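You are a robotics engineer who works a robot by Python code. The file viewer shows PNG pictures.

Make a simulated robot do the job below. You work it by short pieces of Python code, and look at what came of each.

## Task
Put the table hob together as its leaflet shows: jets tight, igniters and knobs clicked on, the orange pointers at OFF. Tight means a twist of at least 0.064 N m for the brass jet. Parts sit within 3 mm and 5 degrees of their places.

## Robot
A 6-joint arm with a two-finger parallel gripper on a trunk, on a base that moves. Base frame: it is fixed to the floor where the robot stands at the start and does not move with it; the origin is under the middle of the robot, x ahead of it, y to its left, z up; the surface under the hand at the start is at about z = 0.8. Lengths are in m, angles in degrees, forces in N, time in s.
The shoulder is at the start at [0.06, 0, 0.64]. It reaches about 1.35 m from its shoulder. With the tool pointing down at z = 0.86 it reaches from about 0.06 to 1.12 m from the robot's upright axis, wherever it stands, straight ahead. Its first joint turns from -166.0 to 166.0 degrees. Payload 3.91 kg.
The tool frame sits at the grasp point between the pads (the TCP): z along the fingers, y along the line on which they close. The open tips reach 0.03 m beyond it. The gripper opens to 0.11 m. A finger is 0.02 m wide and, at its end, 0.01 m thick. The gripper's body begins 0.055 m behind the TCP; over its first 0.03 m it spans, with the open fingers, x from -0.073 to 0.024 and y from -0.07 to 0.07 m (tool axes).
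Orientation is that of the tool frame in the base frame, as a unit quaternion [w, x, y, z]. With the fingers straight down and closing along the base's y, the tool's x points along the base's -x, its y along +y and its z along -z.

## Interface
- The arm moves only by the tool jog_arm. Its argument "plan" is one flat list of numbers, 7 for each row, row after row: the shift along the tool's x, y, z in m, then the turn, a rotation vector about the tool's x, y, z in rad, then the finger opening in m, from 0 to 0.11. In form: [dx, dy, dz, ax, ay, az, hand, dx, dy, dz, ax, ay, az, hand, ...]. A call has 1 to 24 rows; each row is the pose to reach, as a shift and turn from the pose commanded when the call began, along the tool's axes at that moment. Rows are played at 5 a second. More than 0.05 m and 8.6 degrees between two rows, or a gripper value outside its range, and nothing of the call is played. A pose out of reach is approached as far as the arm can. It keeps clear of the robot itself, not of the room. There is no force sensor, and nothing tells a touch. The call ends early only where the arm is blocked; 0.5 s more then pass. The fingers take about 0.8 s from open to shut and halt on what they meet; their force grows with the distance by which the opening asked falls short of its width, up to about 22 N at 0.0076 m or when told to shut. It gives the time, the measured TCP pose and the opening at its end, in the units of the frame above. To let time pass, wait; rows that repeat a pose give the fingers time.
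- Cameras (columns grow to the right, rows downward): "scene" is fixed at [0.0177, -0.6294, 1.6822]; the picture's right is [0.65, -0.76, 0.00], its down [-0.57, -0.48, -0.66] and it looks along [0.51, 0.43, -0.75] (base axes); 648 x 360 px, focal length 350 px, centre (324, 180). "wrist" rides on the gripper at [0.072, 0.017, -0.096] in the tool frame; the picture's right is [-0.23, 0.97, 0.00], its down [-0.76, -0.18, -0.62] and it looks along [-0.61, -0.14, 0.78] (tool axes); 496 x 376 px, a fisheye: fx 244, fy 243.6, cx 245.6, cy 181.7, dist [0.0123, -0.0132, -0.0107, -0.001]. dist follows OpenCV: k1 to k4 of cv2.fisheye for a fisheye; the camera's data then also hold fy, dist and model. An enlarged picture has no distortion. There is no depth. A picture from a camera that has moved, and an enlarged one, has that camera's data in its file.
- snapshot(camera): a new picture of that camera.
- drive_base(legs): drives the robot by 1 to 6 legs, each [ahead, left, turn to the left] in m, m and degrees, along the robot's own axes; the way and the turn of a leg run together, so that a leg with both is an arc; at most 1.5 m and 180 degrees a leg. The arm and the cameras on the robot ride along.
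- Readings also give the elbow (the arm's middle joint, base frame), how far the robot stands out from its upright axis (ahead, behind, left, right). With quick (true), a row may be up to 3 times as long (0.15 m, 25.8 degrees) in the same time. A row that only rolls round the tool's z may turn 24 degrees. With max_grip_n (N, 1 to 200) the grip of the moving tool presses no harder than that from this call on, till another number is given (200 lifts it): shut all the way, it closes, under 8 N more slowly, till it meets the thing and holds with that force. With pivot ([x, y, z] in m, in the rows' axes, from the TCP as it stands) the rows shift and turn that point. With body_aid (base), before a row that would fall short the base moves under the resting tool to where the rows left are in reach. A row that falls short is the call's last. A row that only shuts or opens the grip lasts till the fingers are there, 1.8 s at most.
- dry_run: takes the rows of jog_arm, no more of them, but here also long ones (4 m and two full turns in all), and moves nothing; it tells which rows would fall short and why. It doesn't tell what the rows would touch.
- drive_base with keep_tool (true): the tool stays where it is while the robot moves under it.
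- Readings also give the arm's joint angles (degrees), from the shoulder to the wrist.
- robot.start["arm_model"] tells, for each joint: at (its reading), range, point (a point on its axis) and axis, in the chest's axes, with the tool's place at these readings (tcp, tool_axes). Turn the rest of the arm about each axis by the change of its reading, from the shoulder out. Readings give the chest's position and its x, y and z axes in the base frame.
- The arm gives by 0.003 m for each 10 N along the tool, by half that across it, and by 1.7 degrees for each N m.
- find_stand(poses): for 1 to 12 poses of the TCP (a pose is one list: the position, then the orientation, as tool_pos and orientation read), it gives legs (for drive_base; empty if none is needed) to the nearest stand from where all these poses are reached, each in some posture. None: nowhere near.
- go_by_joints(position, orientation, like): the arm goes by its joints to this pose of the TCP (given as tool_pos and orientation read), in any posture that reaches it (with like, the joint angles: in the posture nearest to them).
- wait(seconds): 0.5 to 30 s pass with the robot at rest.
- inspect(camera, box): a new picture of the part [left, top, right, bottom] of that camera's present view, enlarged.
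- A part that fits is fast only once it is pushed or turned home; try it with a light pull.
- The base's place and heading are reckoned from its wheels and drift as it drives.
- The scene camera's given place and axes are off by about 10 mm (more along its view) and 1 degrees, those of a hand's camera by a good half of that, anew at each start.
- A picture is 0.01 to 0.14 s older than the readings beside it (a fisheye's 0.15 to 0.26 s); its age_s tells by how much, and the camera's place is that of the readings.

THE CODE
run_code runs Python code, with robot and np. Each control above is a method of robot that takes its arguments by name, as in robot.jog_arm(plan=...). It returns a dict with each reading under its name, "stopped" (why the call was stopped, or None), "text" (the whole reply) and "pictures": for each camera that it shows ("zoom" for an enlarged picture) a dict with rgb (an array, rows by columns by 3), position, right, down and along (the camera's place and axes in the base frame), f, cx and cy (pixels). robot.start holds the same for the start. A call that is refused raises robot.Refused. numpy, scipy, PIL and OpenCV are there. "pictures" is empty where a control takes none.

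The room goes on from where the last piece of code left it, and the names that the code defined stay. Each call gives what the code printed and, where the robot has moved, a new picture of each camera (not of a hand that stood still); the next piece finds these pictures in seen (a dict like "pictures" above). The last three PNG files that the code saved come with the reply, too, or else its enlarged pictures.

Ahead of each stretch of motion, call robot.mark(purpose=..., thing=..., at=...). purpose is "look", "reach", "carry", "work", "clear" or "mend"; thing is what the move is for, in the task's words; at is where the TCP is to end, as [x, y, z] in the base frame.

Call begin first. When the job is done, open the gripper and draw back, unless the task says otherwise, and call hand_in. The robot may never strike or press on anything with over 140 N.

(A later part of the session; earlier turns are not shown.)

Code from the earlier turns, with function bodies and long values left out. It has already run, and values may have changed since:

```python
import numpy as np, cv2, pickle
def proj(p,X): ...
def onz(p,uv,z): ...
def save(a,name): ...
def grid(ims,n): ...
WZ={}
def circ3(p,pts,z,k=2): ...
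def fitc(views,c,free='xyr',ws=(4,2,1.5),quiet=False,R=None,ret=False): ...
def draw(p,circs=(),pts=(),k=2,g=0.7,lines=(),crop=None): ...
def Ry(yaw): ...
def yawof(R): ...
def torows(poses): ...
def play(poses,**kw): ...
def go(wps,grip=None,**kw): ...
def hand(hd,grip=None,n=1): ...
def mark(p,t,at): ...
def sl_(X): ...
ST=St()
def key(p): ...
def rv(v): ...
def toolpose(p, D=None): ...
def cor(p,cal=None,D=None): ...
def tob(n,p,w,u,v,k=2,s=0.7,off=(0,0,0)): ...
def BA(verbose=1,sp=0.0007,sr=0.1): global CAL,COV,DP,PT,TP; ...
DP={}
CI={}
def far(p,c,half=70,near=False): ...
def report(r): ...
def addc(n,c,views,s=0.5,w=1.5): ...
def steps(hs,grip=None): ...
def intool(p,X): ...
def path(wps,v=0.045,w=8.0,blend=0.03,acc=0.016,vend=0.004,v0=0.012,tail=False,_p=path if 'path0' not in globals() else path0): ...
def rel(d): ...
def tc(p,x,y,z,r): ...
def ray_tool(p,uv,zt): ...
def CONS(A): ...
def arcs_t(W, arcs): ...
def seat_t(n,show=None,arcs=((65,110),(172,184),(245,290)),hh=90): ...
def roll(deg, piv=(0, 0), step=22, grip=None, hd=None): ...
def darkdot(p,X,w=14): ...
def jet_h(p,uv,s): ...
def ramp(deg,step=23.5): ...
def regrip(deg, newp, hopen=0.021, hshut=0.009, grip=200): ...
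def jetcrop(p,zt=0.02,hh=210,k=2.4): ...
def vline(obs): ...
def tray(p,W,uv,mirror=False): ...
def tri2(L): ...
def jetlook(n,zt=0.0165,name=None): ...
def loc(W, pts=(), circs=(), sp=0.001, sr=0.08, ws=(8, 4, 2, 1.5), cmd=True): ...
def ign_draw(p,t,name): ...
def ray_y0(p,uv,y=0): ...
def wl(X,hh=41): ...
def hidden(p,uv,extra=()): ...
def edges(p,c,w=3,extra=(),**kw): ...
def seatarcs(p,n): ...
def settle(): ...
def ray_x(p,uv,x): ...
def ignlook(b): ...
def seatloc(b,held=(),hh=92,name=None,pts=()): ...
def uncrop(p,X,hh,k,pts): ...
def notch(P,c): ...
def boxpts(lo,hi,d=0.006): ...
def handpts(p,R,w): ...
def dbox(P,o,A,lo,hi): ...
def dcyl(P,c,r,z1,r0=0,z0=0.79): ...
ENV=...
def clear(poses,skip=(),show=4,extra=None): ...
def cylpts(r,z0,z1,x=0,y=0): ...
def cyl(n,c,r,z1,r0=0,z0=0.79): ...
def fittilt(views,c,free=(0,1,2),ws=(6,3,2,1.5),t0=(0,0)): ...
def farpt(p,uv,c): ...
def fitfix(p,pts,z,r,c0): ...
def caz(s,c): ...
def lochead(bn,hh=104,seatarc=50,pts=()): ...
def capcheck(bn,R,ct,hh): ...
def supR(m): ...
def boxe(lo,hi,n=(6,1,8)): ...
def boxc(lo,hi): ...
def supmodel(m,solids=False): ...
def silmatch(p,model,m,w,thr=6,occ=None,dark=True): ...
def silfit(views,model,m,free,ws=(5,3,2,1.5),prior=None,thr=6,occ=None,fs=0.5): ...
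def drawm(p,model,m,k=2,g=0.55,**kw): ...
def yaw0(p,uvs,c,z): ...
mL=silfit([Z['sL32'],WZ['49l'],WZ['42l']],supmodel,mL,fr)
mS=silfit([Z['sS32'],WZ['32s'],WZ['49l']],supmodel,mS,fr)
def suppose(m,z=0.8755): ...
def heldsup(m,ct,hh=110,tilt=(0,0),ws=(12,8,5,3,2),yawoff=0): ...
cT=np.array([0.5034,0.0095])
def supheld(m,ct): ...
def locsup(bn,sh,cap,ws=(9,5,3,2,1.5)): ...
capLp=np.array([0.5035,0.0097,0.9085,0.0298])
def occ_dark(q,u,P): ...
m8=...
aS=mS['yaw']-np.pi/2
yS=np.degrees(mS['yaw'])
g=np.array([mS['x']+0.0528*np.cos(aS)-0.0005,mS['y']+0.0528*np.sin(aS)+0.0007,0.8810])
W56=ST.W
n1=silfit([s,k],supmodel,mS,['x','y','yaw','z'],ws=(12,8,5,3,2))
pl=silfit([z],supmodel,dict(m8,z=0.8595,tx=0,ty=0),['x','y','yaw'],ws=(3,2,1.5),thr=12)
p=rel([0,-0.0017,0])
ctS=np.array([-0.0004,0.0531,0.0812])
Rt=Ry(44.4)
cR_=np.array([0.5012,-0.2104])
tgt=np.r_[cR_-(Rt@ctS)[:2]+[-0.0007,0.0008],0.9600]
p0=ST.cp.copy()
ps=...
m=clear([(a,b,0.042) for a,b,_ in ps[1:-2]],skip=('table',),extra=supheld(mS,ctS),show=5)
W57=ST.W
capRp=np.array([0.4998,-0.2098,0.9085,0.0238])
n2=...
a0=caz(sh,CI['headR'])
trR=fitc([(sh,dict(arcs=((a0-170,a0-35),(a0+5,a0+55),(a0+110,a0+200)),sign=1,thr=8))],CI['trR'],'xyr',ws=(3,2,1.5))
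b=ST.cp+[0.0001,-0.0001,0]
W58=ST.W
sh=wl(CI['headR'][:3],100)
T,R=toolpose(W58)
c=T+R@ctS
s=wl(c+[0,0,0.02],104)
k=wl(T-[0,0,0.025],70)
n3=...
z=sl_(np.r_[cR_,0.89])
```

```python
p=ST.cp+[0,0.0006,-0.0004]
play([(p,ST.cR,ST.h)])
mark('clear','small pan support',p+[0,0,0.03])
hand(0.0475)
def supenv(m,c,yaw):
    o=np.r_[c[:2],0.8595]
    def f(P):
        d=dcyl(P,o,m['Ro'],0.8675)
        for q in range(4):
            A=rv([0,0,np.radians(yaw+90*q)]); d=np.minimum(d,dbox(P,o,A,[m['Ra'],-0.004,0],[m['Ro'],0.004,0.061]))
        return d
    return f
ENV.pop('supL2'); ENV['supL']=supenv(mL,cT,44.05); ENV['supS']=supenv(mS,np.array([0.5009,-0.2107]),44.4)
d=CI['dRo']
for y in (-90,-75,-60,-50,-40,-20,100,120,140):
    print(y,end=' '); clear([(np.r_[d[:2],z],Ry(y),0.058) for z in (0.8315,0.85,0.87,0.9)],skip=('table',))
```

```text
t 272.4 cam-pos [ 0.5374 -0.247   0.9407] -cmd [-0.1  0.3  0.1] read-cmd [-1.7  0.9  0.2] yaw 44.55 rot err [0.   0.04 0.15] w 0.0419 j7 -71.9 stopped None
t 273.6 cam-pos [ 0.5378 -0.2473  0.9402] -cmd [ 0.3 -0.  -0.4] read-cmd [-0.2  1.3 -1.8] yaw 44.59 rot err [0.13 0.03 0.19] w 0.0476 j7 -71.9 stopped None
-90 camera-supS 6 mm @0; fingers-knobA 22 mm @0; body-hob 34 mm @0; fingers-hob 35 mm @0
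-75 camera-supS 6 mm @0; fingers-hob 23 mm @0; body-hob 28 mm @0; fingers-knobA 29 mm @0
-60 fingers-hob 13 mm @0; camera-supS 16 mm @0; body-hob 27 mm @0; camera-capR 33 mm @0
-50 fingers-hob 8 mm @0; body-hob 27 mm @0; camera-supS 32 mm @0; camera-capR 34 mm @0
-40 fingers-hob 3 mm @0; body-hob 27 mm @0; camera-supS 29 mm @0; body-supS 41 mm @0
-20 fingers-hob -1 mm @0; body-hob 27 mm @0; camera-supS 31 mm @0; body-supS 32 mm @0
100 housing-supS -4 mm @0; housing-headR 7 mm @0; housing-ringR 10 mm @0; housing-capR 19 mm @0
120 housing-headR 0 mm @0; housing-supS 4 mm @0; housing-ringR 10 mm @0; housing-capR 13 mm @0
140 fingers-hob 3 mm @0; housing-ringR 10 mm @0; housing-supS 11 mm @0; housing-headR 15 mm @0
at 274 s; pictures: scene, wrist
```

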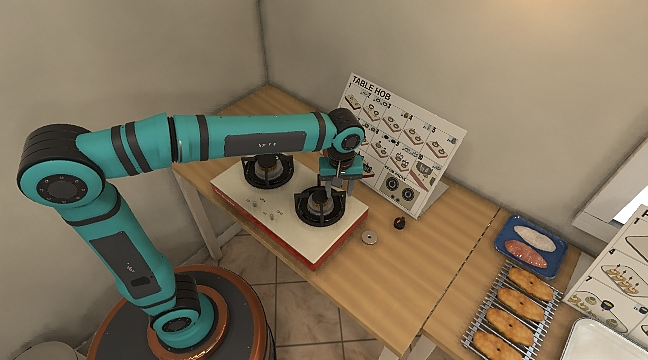

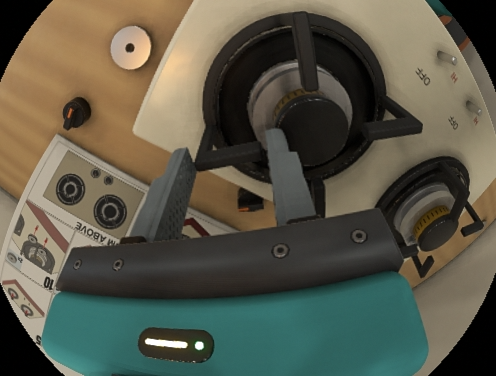

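```python
g=np.array([0.5382-0.0003,-0.3664+0.0003,0.8315])
mark('reach','steel disc',g)
ps=path([(p+[0,0,0.028],None,0.0475),([0.538,-0.33,0.965],-20,0.058),(g+[0,-0.002,0.085],-60,0.058),(g+[0,0,0.022],-60,0.058),(g,-60,0.058,0.013)],v=0.04,w=15,blend=0.02,tail=True)
print(len(ps)); m=clear([(a,b,0.058) for a,b,_ in ps[2:]],skip=('table',),show=5)
assert m>0.01
play(ps,quick=True); settle()
W59=ST.W; k=wl(PT['discR'],50)
cc=fitc([k],CI['dRo'],'xy',ws=(12,6,3,1.5)); print(intool(W59,cc)); cc2=fitc([k],cc,'xyz',ws=(3,1.5)); print(intool(W59,cc2))
save(draw(k,[cc2]),'a.png')
z=sl_(np.r_[cR_,0.89]); pl=silfit([z],supmodel,dict(n3,z=0.8595,tx=0,ty=0),['x','y','yaw'],ws=(3,2,1.5),thr=12); save(drawm(z,supmodel,pl,circs=[capRp]),'b.png')
```

```text
14
fingers-hob 13 mm @9; fingers-supS 16 mm @1; camera-supS 16 mm @11; body-hob 27 mm @11; fingers-capR 31 mm @0
t 276.7 cam-pos [ 0.5371 -0.3657  0.8323] -cmd [-0.8  0.4  0.8] read-cmd [0.1 1.2 0.7] yaw -60.15 rot err [ 0.06  0.16 -0.15] w 0.0577 j7 22.6 stopped None
t 277.2 cam-pos [ 0.5371 -0.3655  0.8324] -cmd [-0.8  0.6  0.9] read-cmd [0.  1.3 0.9] yaw -60.14 rot err [ 0.04  0.14 -0.14] w 0.0577 j7 22.6 stopped None
[ 0.5378 -0.3659  0.8074  0.0225] n 115 med px 0.44 inl 0.81
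[-0.0007  0.0005  0.025 ]
[ 0.5378 -0.3661  0.807   0.0225] n 119 med px 0.11 inl 1.00
[-0.0009  0.0004  0.0254]
{'x': 0.4995, 'y': -0.2094, 'yaw': 41.85} n [64] med 0.40 inl 0.80
at 277 s; pictures: scene, wrist, a.png, b.png
```

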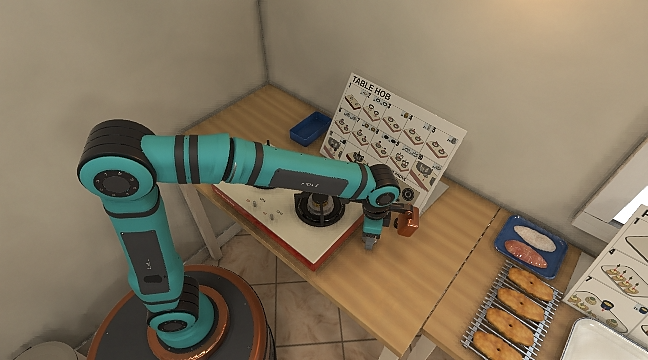

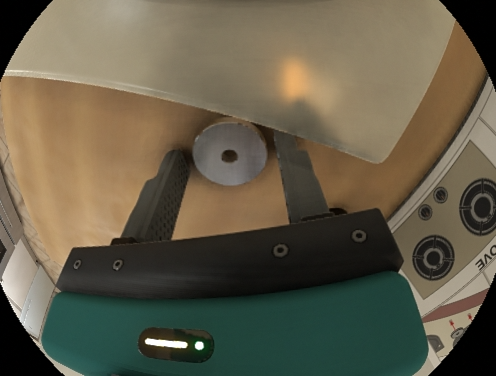

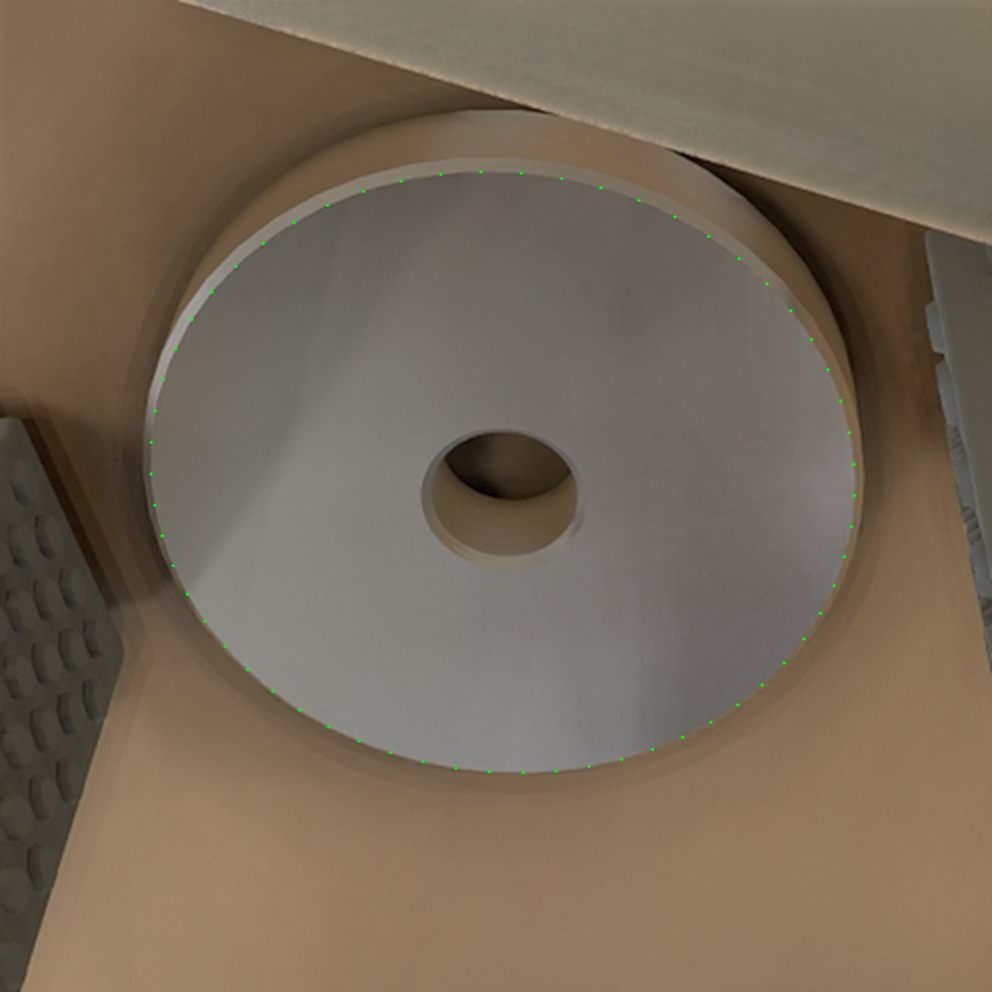

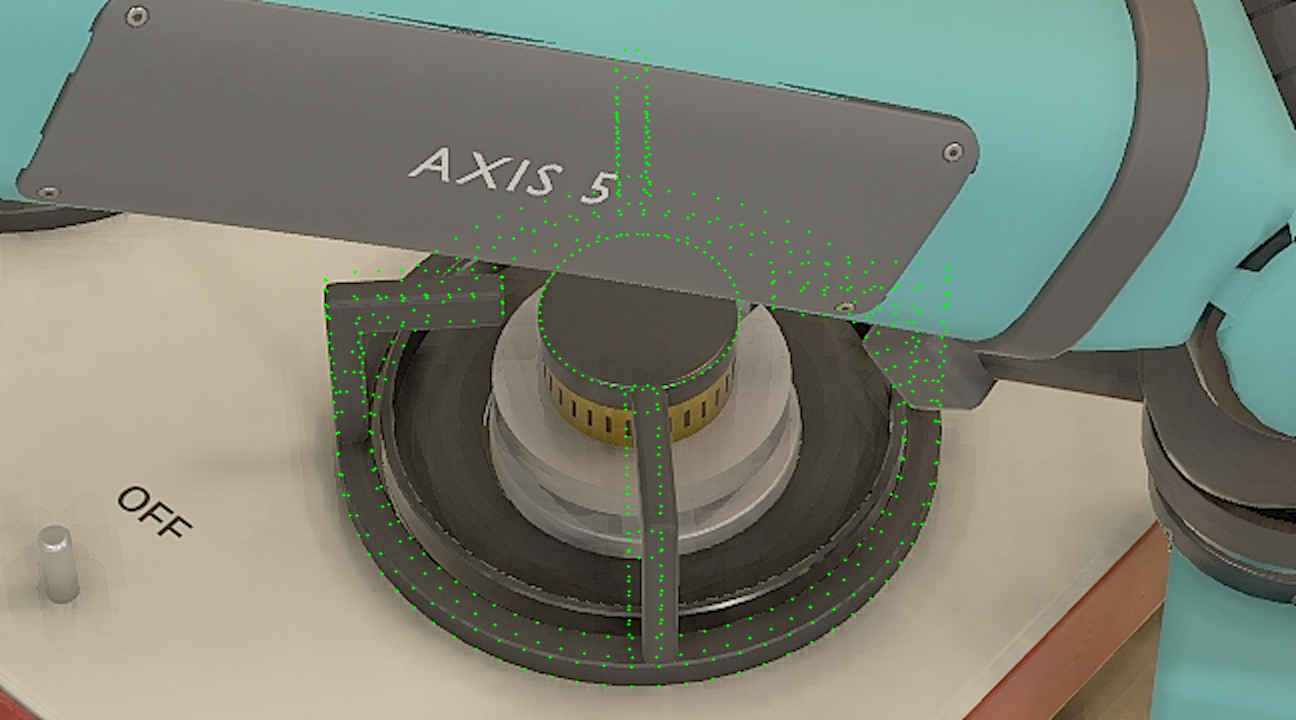

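```python
p=rel([-0.0003,0.0003,0.0012])
play([(p,ST.cR,0.050),(p,ST.cR,0.0412)]); print(ST.w)
Rt=Ry(10); ctD=np.array([-0.0006,0,0.0242]); tgt=np.r_[PT['spR'][:2]-(Rt@ctD)[:2]+[-0.0006,0.0003],0.9165]
mark('carry','steel disc',[tgt[0],tgt[1],0.892])
p0=ST.cp.copy()
ps=path([(p0+[0,0,0.115],None,None),([0.45,-0.27,0.985],-20,None),(tgt+[0.002,-0.005,0.05],10,None),(tgt,10,None,0.013)],v=0.045,w=8.2,blend=0.035,tail=True)
print(len(ps)); m=clear([(a,b,0.046) for a,b,_ in ps[1:-3]],skip=('table',),extra=cylpts(0.023,0.024,0.032),show=4)
assert m>0.01
play(ps); settle()
W60=ST.W; k=wl(tc(W60,*ctD,0)[:3],52); t=wl(tc(W60,*ctD,0)[:3]+[0,0,-0.003],14); o=wl(PT['spL']-[0,0,0.008],26)
dc=fitc([k],tc(k,*ctD,0.0225),'xyz',ws=(8,4,2,1.5)); print(intool(W60,dc))
save(draw(k,[dc,np.r_[PT['spR'],0.0035]]),'a.png'); save(draw(t,[np.r_[dc[:3],0.0052],np.r_[dc[:2],dc[2]-0.0075,0.0047],np.r_[PT['spR'],0.0035]]),'b.png'); save(draw(o,[np.r_[PT['spL'],0.003],np.r_[PT['spL'][:2],0.8595,0.004]]),'c.png')
```

```text
t 277.9 cam-pos [ 0.5371 -0.3657  0.8322] -cmd [-1.2  0.5  1.9] read-cmd [-0.3  1.3  1.8] yaw -60.14 rot err [ 0.14  0.1  -0.14] w 0.0452 j7 22.5 stopped None
0.0452
18
fingers-hob 19 mm @0; held-hob 22 mm @0; held-spR 25 mm @13; held-supS 26 mm @5
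t 282.2 cam-pos [ 0.3741 -0.1341  0.9161] -cmd [-1.1  0.1 -0.4] read-cmd [ 0.1  2.1 -0.5] yaw 10.07 rot err [-0.05 -0.19  0.07] w 0.0452 j7 -33.1 stopped None
t 282.7 cam-pos [ 0.3741 -0.1341  0.9161] -cmd [-1.1  0.1 -0.4] read-cmd [ 0.1  2.1 -0.4] yaw 10.07 rot err [-0.06 -0.18  0.07] w 0.0452 j7 -33.0 stopped None
[ 0.3748 -0.1342  0.8913  0.0225] n 90 med px 0.16 inl 0.97
[-0.0007 -0.0001  0.0249]
at 283 s; pictures: scene, wrist, a.png, b.png, c.png
```

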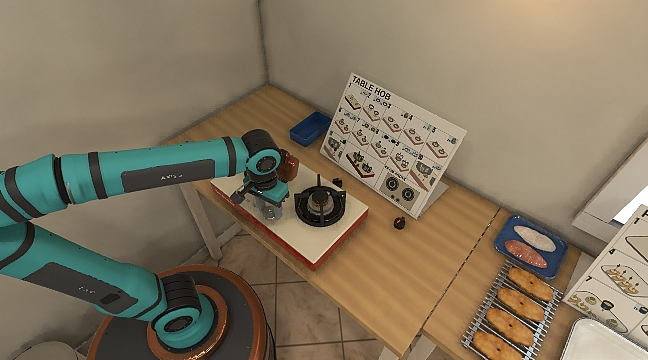

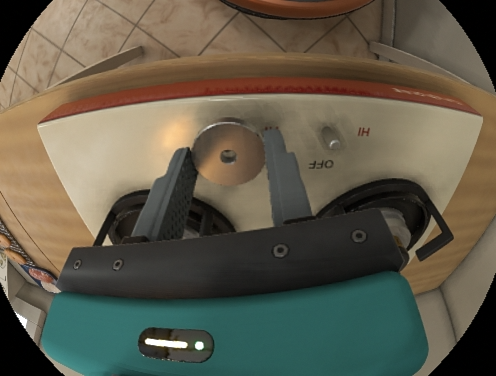

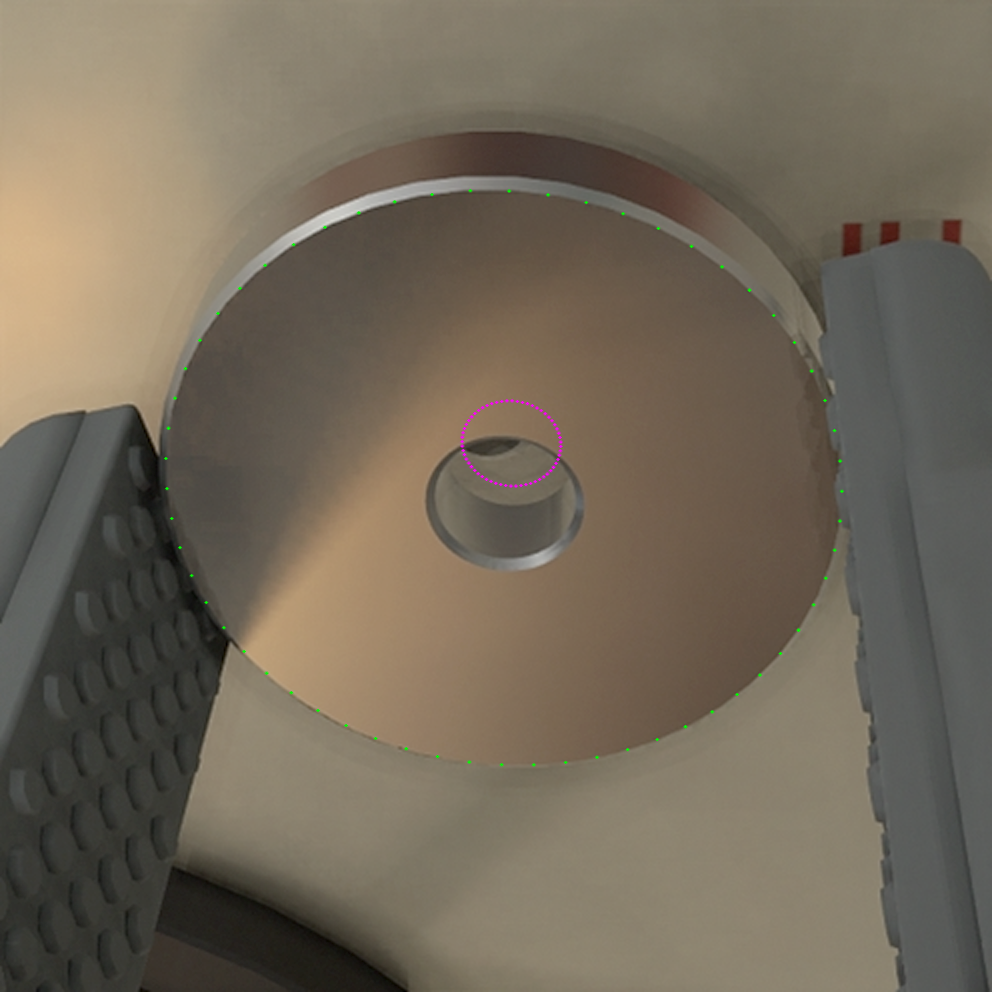

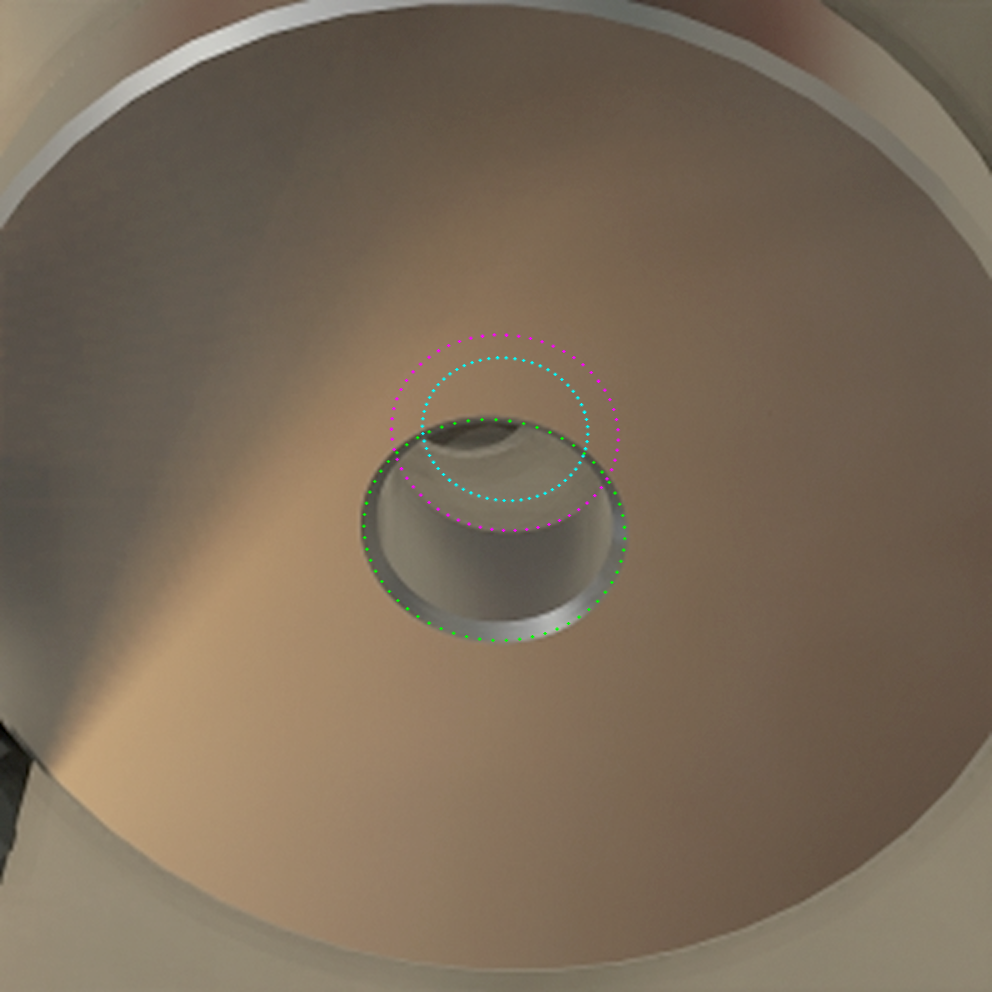

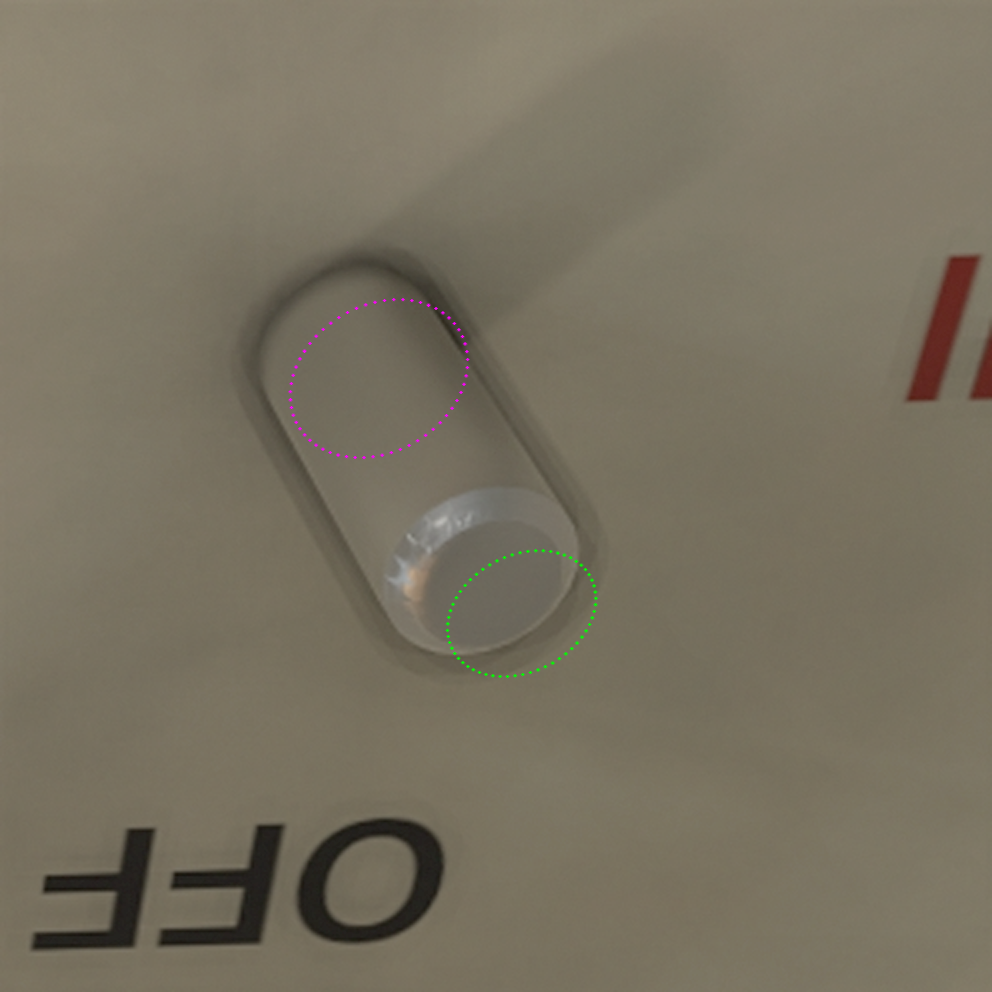

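```python
DP[key(W60)]=np.zeros(6)
tl=circ3(o,[(413,600),(440,545),(505,520),(555,545),(560,580),(520,630),(465,650),(425,635)],0.881); print('spL top',tl)
print('O',onz(cor(o),np.array([[370,880]])/2,0.8595),PT['offL'])
print('spR',fitfix(t,[(425,437),(445,447),(470,450),(495,445),(518,428)],0.881,0.003,[0.374,-0.135]))
uvL=proj(cor(o),tl[:3])[0]
loc(W60,[(o,uvL,PT['spL'],0.0001),(o,np.array([370,880])/2,PT['offL'],0.0002)],[],sp=0.0015)
sr,e=fitfix(t,[(425,437),(445,447),(470,450),(495,445),(518,428)],0.881,0.003,[0.375,-0.1345]); print('spR',sr,e,PT['spR'])
dc=fitc([k],tc(k,-0.0007,0,0.0249,0.0225),'xyz',ws=(3,2,1.5)); hc=fitc([t],np.r_[dc[:3],0.0052],'xyr',ws=(2,1.5))
z=sl_(np.array([0.38,-0.12,0.875])); save(draw(z,[dc,np.r_[dc[:2],dc[2]-0.0075,0.023],np.r_[PT['spL'],0.003],np.r_[PT['spR'][:2],0.8595,0.004]],k=4,crop=(dc[:3],450)),'a.png')
save(draw(t,[hc,np.r_[dc[:2],dc[2]-0.0075,0.0047],np.r_[PT['spR'],0.003]]),'b.png')
z2=sl_(np.r_[cR_,0.89]); pl=silfit([z2],supmodel,dict(n3,z=0.8595,tx=0,ty=0),['x','y','yaw'],ws=(3,2,1.5),thr=12); save(drawm(z2,supmodel,pl,circs=[capRp,trR]),'c.png')
```

```text
spL top [ 0.3751 -0.0644  0.881   0.003 ]
O [[ 0.4047 -0.0583  0.8595]] [ 0.4066 -0.0565  0.8594]
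spR (array([ 0.3742, -0.136 ,  0.881 ,  0.003 ]), array([-0.05,  0.02,  0.03,  0.03, -0.05]))
loc: actual-cmd mm [-0.54  1.17  1.18] corr rot [ 0.06  0.1  -0.06] cost 1.2 n []
spR [ 0.3756 -0.1351  0.881   0.003 ] [-0.04  0.02  0.02  0.03 -0.04] [ 0.3763 -0.1345  0.8809]
[ 0.3754 -0.1331  0.8927  0.0225] n 90 med px 0.13 inl 0.99
[ 0.3754 -0.1331  0.8927  0.0053] n 119 med px 0.10 inl 0.97
{'x': 0.4997, 'y': -0.2096, 'yaw': 44.44} n [132] med 0.40 inl 0.89
at 283 s; pictures: a.png, b.png, c.png
```

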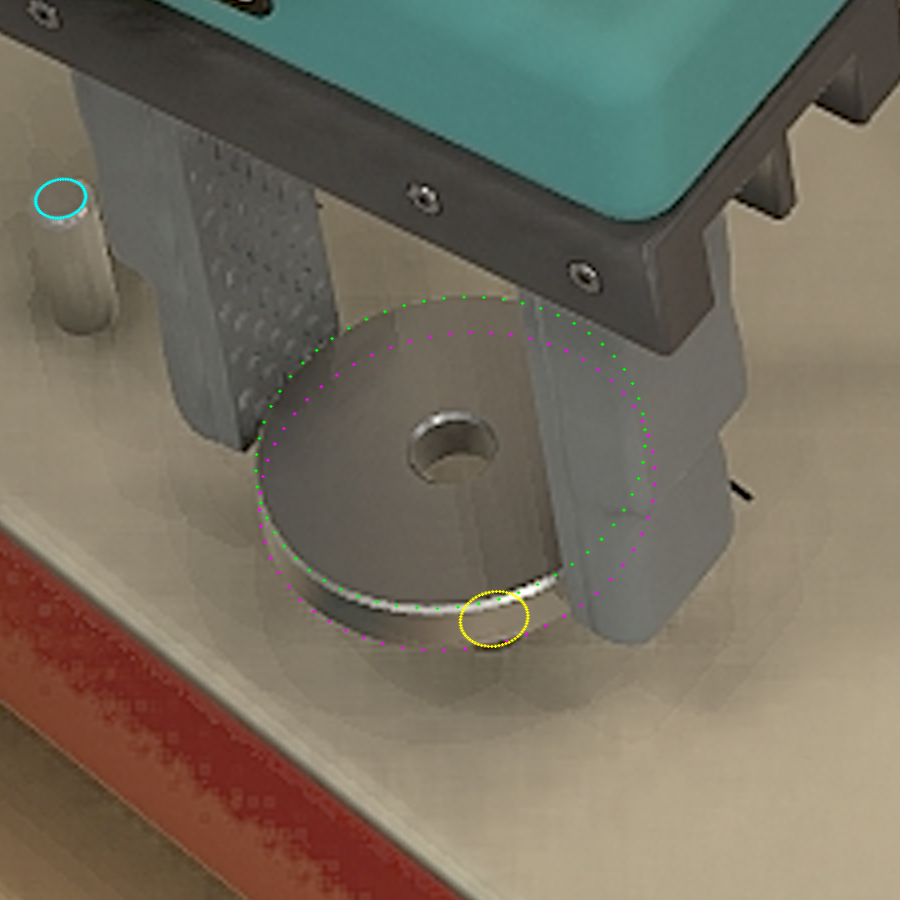

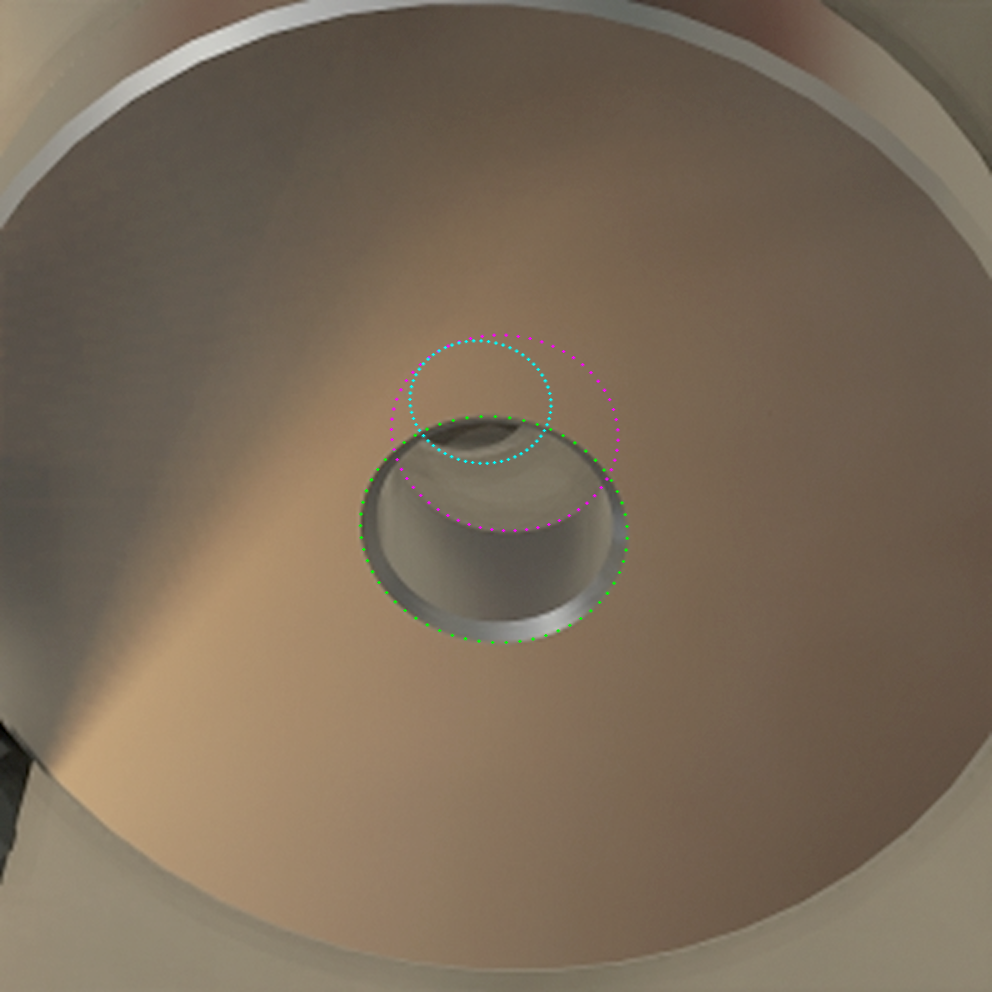

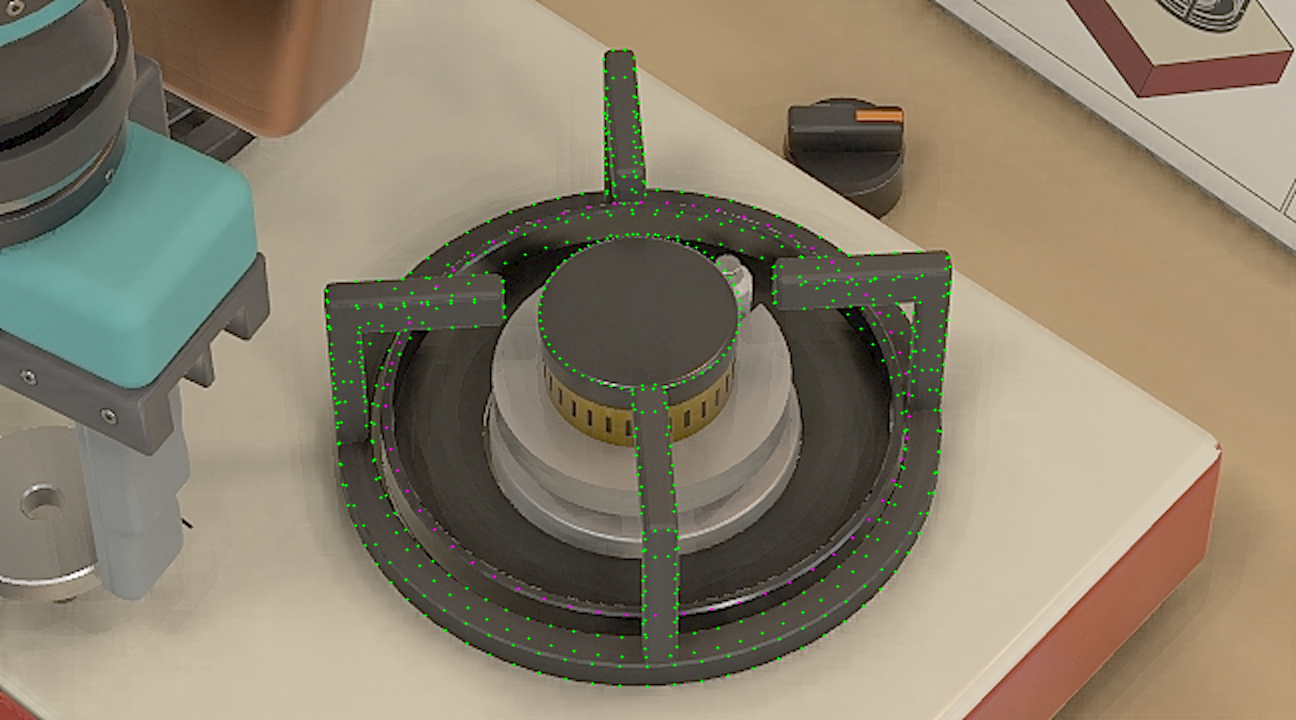

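```python
print(ST.cp,ST.h,ST.w)
b=ST.cp+[0.0005,-0.0018,0]
mark('carry','steel disc',[b[0],b[1],0.892])
play([(b+[0,0,dz],ST.cR,ST.h) for dz in (-0.001,-0.0024,-0.0026)]); settle()
ctD=np.array([-0.0007,0,0.0249])
W61=ST.W; k=wl(tc(W61,*ctD,0)[:3],52); t=wl(tc(W61,*ctD,0)[:3]+[0,0,-0.003],14); o=wl(PT['spL']-[0,0,0.008],26)
dc=fitc([k],tc(k,*ctD,0.0225),'xyz',ws=(4,2,1.5)); print(intool(W61,dc))
save(draw(t,[np.r_[dc[:2],dc[2]-0.0075,0.0047],np.r_[dc[:2],dc[2]-0.009,0.003]]),'b.png'); save(draw(o),'c.png')
```

```text
[ 0.3751 -0.1343  0.9165] 0.0412 0.0452
t 283.3 cam-pos [ 0.3747 -0.1347  0.9154] -cmd [-1.   1.4  1.5] read-cmd [-0.5  2.2  0.6] yaw 10.09 rot err [ 0.02 -0.24  0.09] w 0.0452 j7 -33.4 stopped None
t 283.8 cam-pos [ 0.3747 -0.1346  0.9153] -cmd [-0.9  1.5  1.4] read-cmd [-0.4  2.3  0.6] yaw 10.11 rot err [ 0.01 -0.25  0.11] w 0.0452 j7 -33.4 stopped None
[ 0.3755 -0.1346  0.8904  0.0225] n 92 med px 0.19 inl 0.98
[-0.0007 -0.0001  0.0249]
at 284 s; pictures: scene, wrist, b.png, c.png
```

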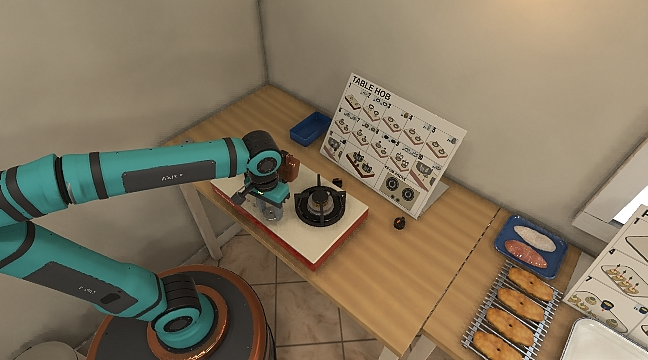

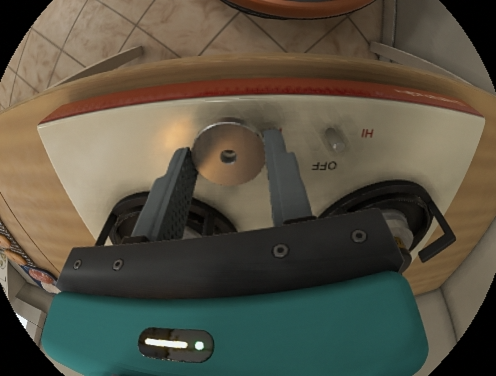

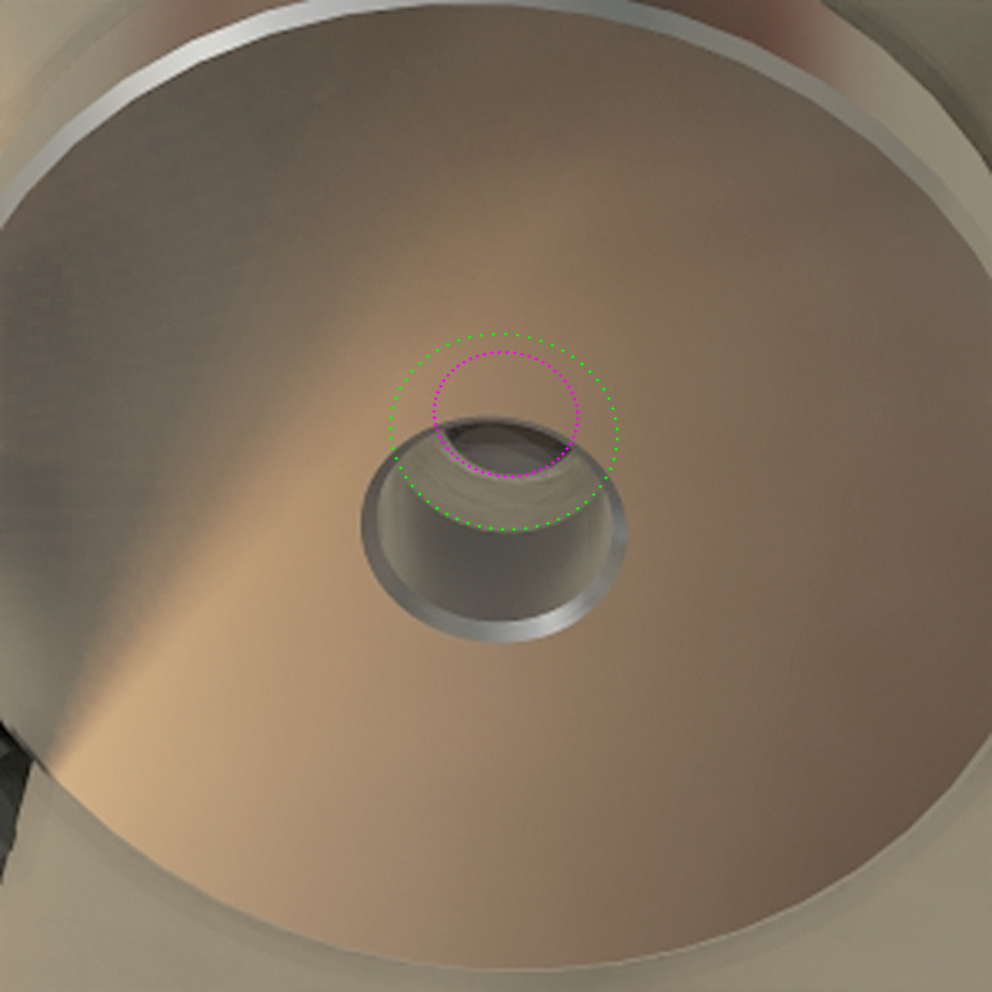

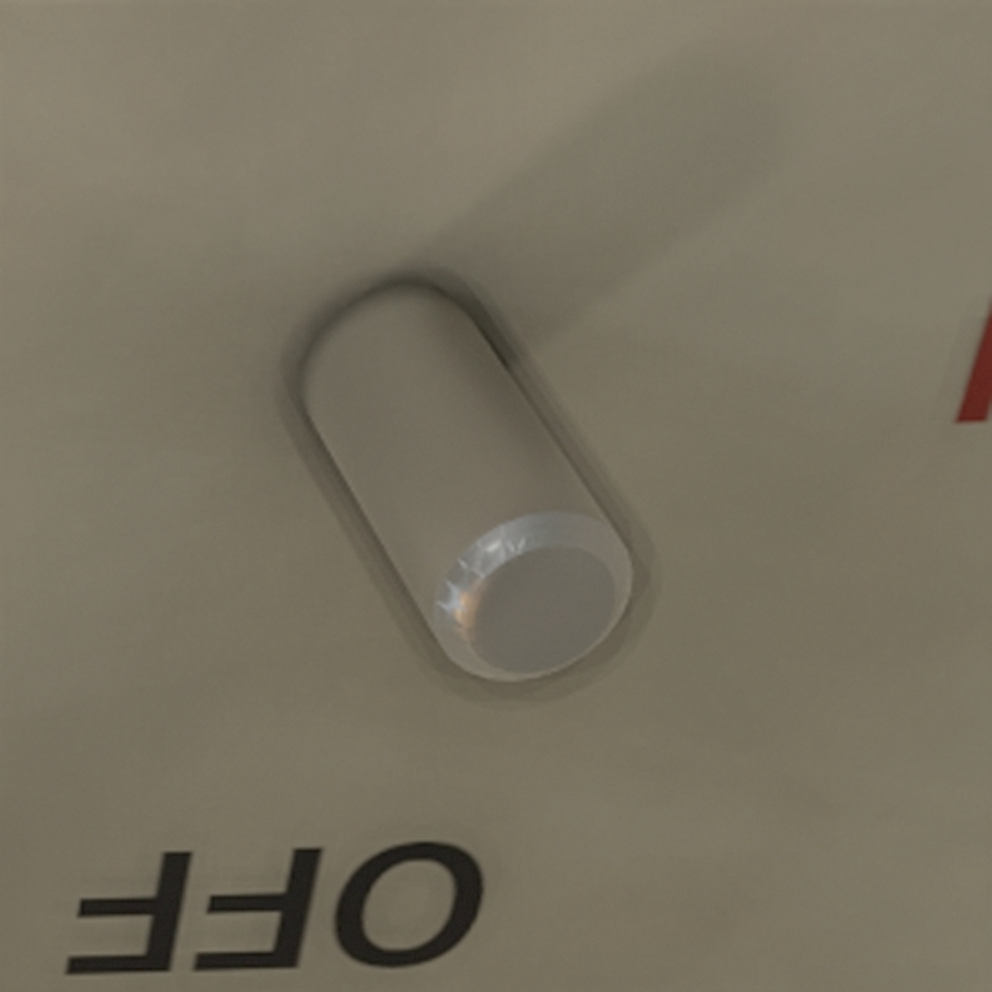

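```python
tl=circ3(o,[(465,628),(492,573),(555,547),(605,570),(614,605),(575,655),(520,674),(478,660)],0.881); print('spL top',tl)
loc(W61,[(o,proj(cor(o),tl[:3])[0],PT['spL'],0.0001),(o,np.array([409,904])/2,PT['offL'],0.0002)],[],sp=0.0015)
sr,e=fitfix(t,[(446,428),(468,457),(510,474),(548,469),(572,449)],0.880,0.004,[0.3755,-0.1348]); print('spR',sr,e,PT['spR'])
dc=fitc([k],tc(k,*ctD,0.0225),'xyz',ws=(3,2,1.5))
t2=wl(tc(W61,*ctD,0)[:3]+[0,0,-0.003],8)
save(draw(t2,[np.r_[dc[:2],dc[2]-0.0075,0.0047],sr,np.r_[sr[:2],0.881,0.003]],g=0.5),'b.png')
```

```text
spL top [ 0.3766 -0.0619  0.881   0.003 ]
loc: actual-cmd mm [-0.92  0.79  1.28] corr rot [ 0.02  0.14 -0.09] cost 0.9 n []
spR [ 0.3749 -0.1348  0.88    0.004 ] [-0.29  0.08  0.25  0.11 -0.34] [ 0.3763 -0.1345  0.8809]
[ 0.3755 -0.1353  0.8901  0.0225] n 92 med px 0.13 inl 0.98
at 284 s; pictures: b.png
```

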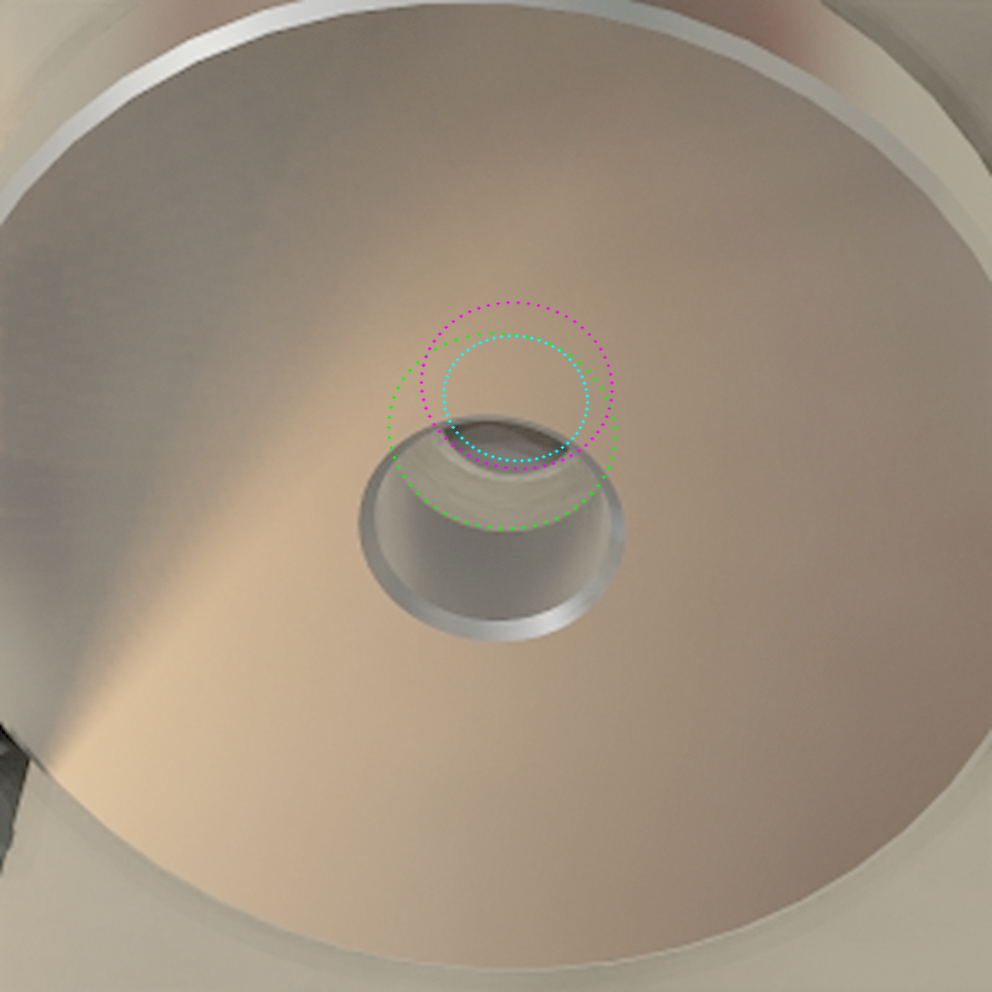

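```python
b=ST.cp+[0.0001,0.0003,0]
play([(b+[0,0,dz],ST.cR,ST.h) for dz in (-0.0008,-0.0028,-0.005,-0.0058,-0.006)])
W62=ST.W; k=wl(tc(W62,*ctD,0)[:3],52); t=wl(tc(W62,*ctD,0)[:3]+[0,0,-0.003],14)
dc,Rd=fittilt([k],tc(k,*ctD,0.0225),ws=(6,3,2,1.5)); print(intool(W62,dc))
save(draw(t,[np.r_[dc[:3],0.0053],np.r_[dc[:2],dc[2]-0.003,0.003]]),'b.png')
```

```text
t 285.3 cam-pos [ 0.3753 -0.1351  0.9084] -cmd [-0.4  0.6  0.5] read-cmd [-0.5  1.3  0.4] yaw 10.16 rot err [-0.06 -0.39  0.16] w 0.0452 j7 -33.4 stopped None
[ 0.3763 -0.1352  0.8832  0.0225] normal tilt [-0.47  0.2 ] n 91 med 0.10 inl 0.99
[-0.0008 -0.0002  0.0252]
at 285 s; pictures: scene, wrist, b.png
```

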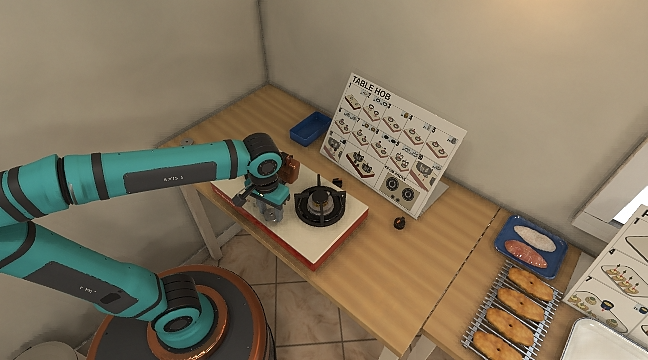

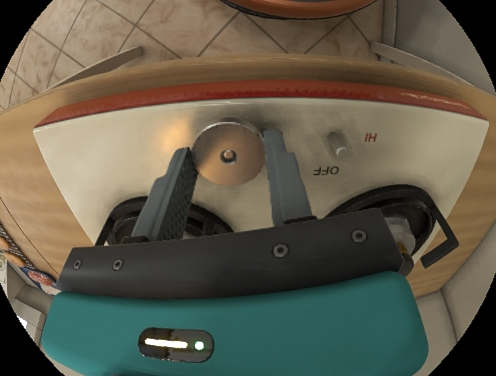

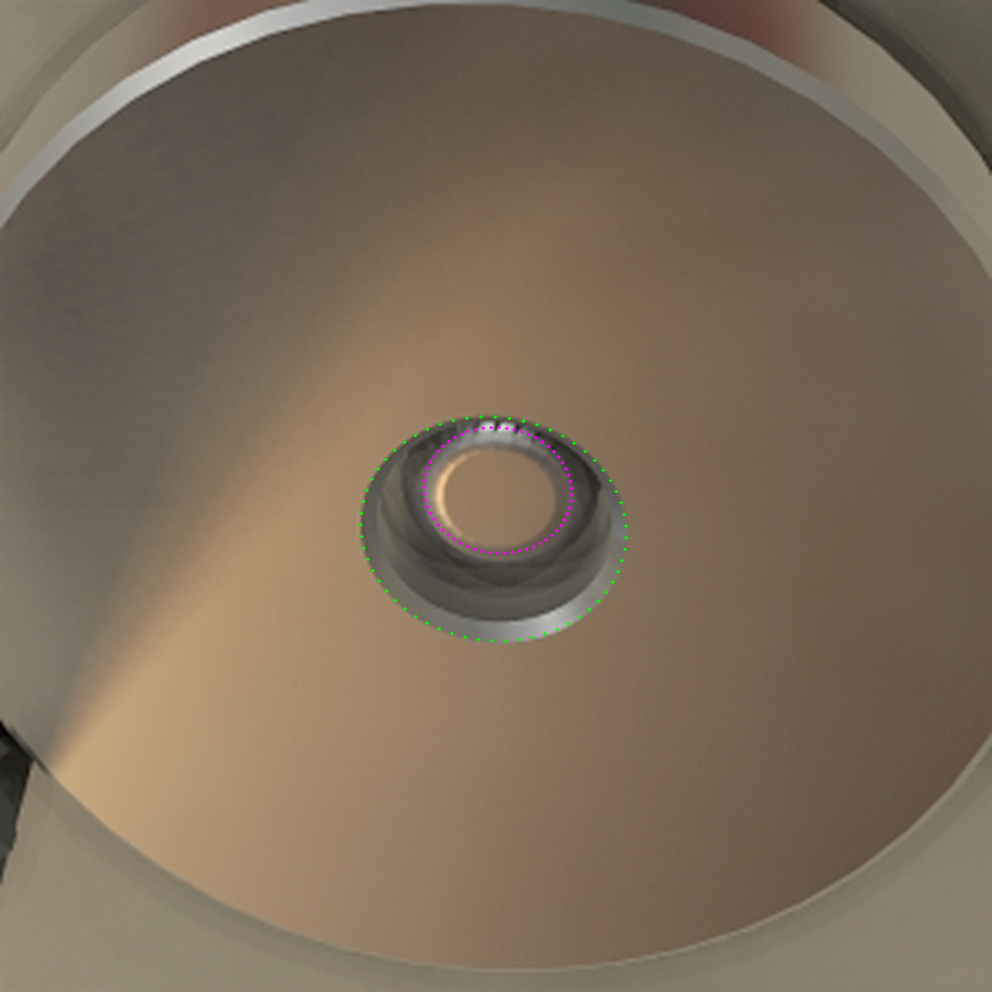

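```python
b=ST.cp.copy()
play([(b+[0,0,dz],ST.cR,ST.h) for dz in (-0.003,-0.008,-0.0125,-0.015,-0.0156,-0.0157)])
W63=ST.W; k=wl(tc(W63,*ctD,0)[:3],52)
dc,Rd=fittilt([k],tc(k,*ctD,0.0225),ws=(6,3,2,1.5)); print(intool(W63,dc))
p=ST.cp.copy()
mark('clear','steel disc',p+[0,0,0.035])
hand(0.055)
W64=ST.W; k=wl(tc(W64,*ctD,0)[:3],56); dc,Rd=fittilt([k],tc(k,*ctD,0.0225),ws=(8,4,2,1.5)); print(intool(W64,dc))
save(draw(k,[(dc,Rd),np.r_[dc[:2],dc[2]+0.0135,0.003]]),'a.png')
z=sl_(np.array([0.38,-0.12,0.875])); save(draw(z,[np.r_[PT['spR'][:2],0.8675,0.0225],np.r_[PT['spR'],0.003]],k=4,crop=(dc[:3],450)),'b.png')
dl=fitc([WZ['56d']],CI['dLo'],'xy',ws=(8,4,2)); print(CI['dLo'])
for y in (-10,0,10): print(y,end=' '); clear([(np.r_[CI['dLo'][:2],zz_],Ry(y),0.058) for zz_ in (0.831,0.87,0.92)],skip=('table',))
```

```text
t 286.9 cam-pos [ 0.3761 -0.1354  0.8924] -cmd [0.3 0.3 0.2] read-cmd [-2.6  1.7  0.9] yaw 10.16 rot err [-0.04 -0.31  0.16] w 0.0452 j7 -33.3 stopped None
[ 0.3771 -0.1355  0.8672  0.0225] normal tilt [-0.46  0.3 ] n 88 med 0.11 inl 0.93
[-0.0009 -0.0002  0.0252]
t 288.3 cam-pos [ 0.3751 -0.1362  0.8919] -cmd [-0.7 -0.4 -0.3] read-cmd [-0.9  1.4  0.5] yaw 10.14 rot err [ 0.04 -0.23  0.14] w 0.0553 j7 -33.4 stopped None
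[ 0.376  -0.1363  0.8659  0.0225] normal tilt [-0.05  0.09] n 115 med 0.12 inl 0.93
[-0.0008 -0.0003  0.026 ]
[0.4386 0.388  0.8074 0.0226] n 63 med px 0.26 inl 0.78
[0.4395 0.3884 0.8074 0.0227]
-10 wrist-leftwall 11 mm @0; body-leftwall 14 mm @0; camera-leftwall 20 mm @0; fingers-leftwall 28 mm @0
0 wrist-leftwall 11 mm @0; body-leftwall 17 mm @0; housing-leftwall 27 mm @0; fingers-leftwall 29 mm @0
10 housing-leftwall 8 mm @0; wrist-leftwall 11 mm @0; body-leftwall 13 mm @0; fingers-leftwall 28 mm @0
at 288 s; pictures: scene, wrist, a.png, b.png
```

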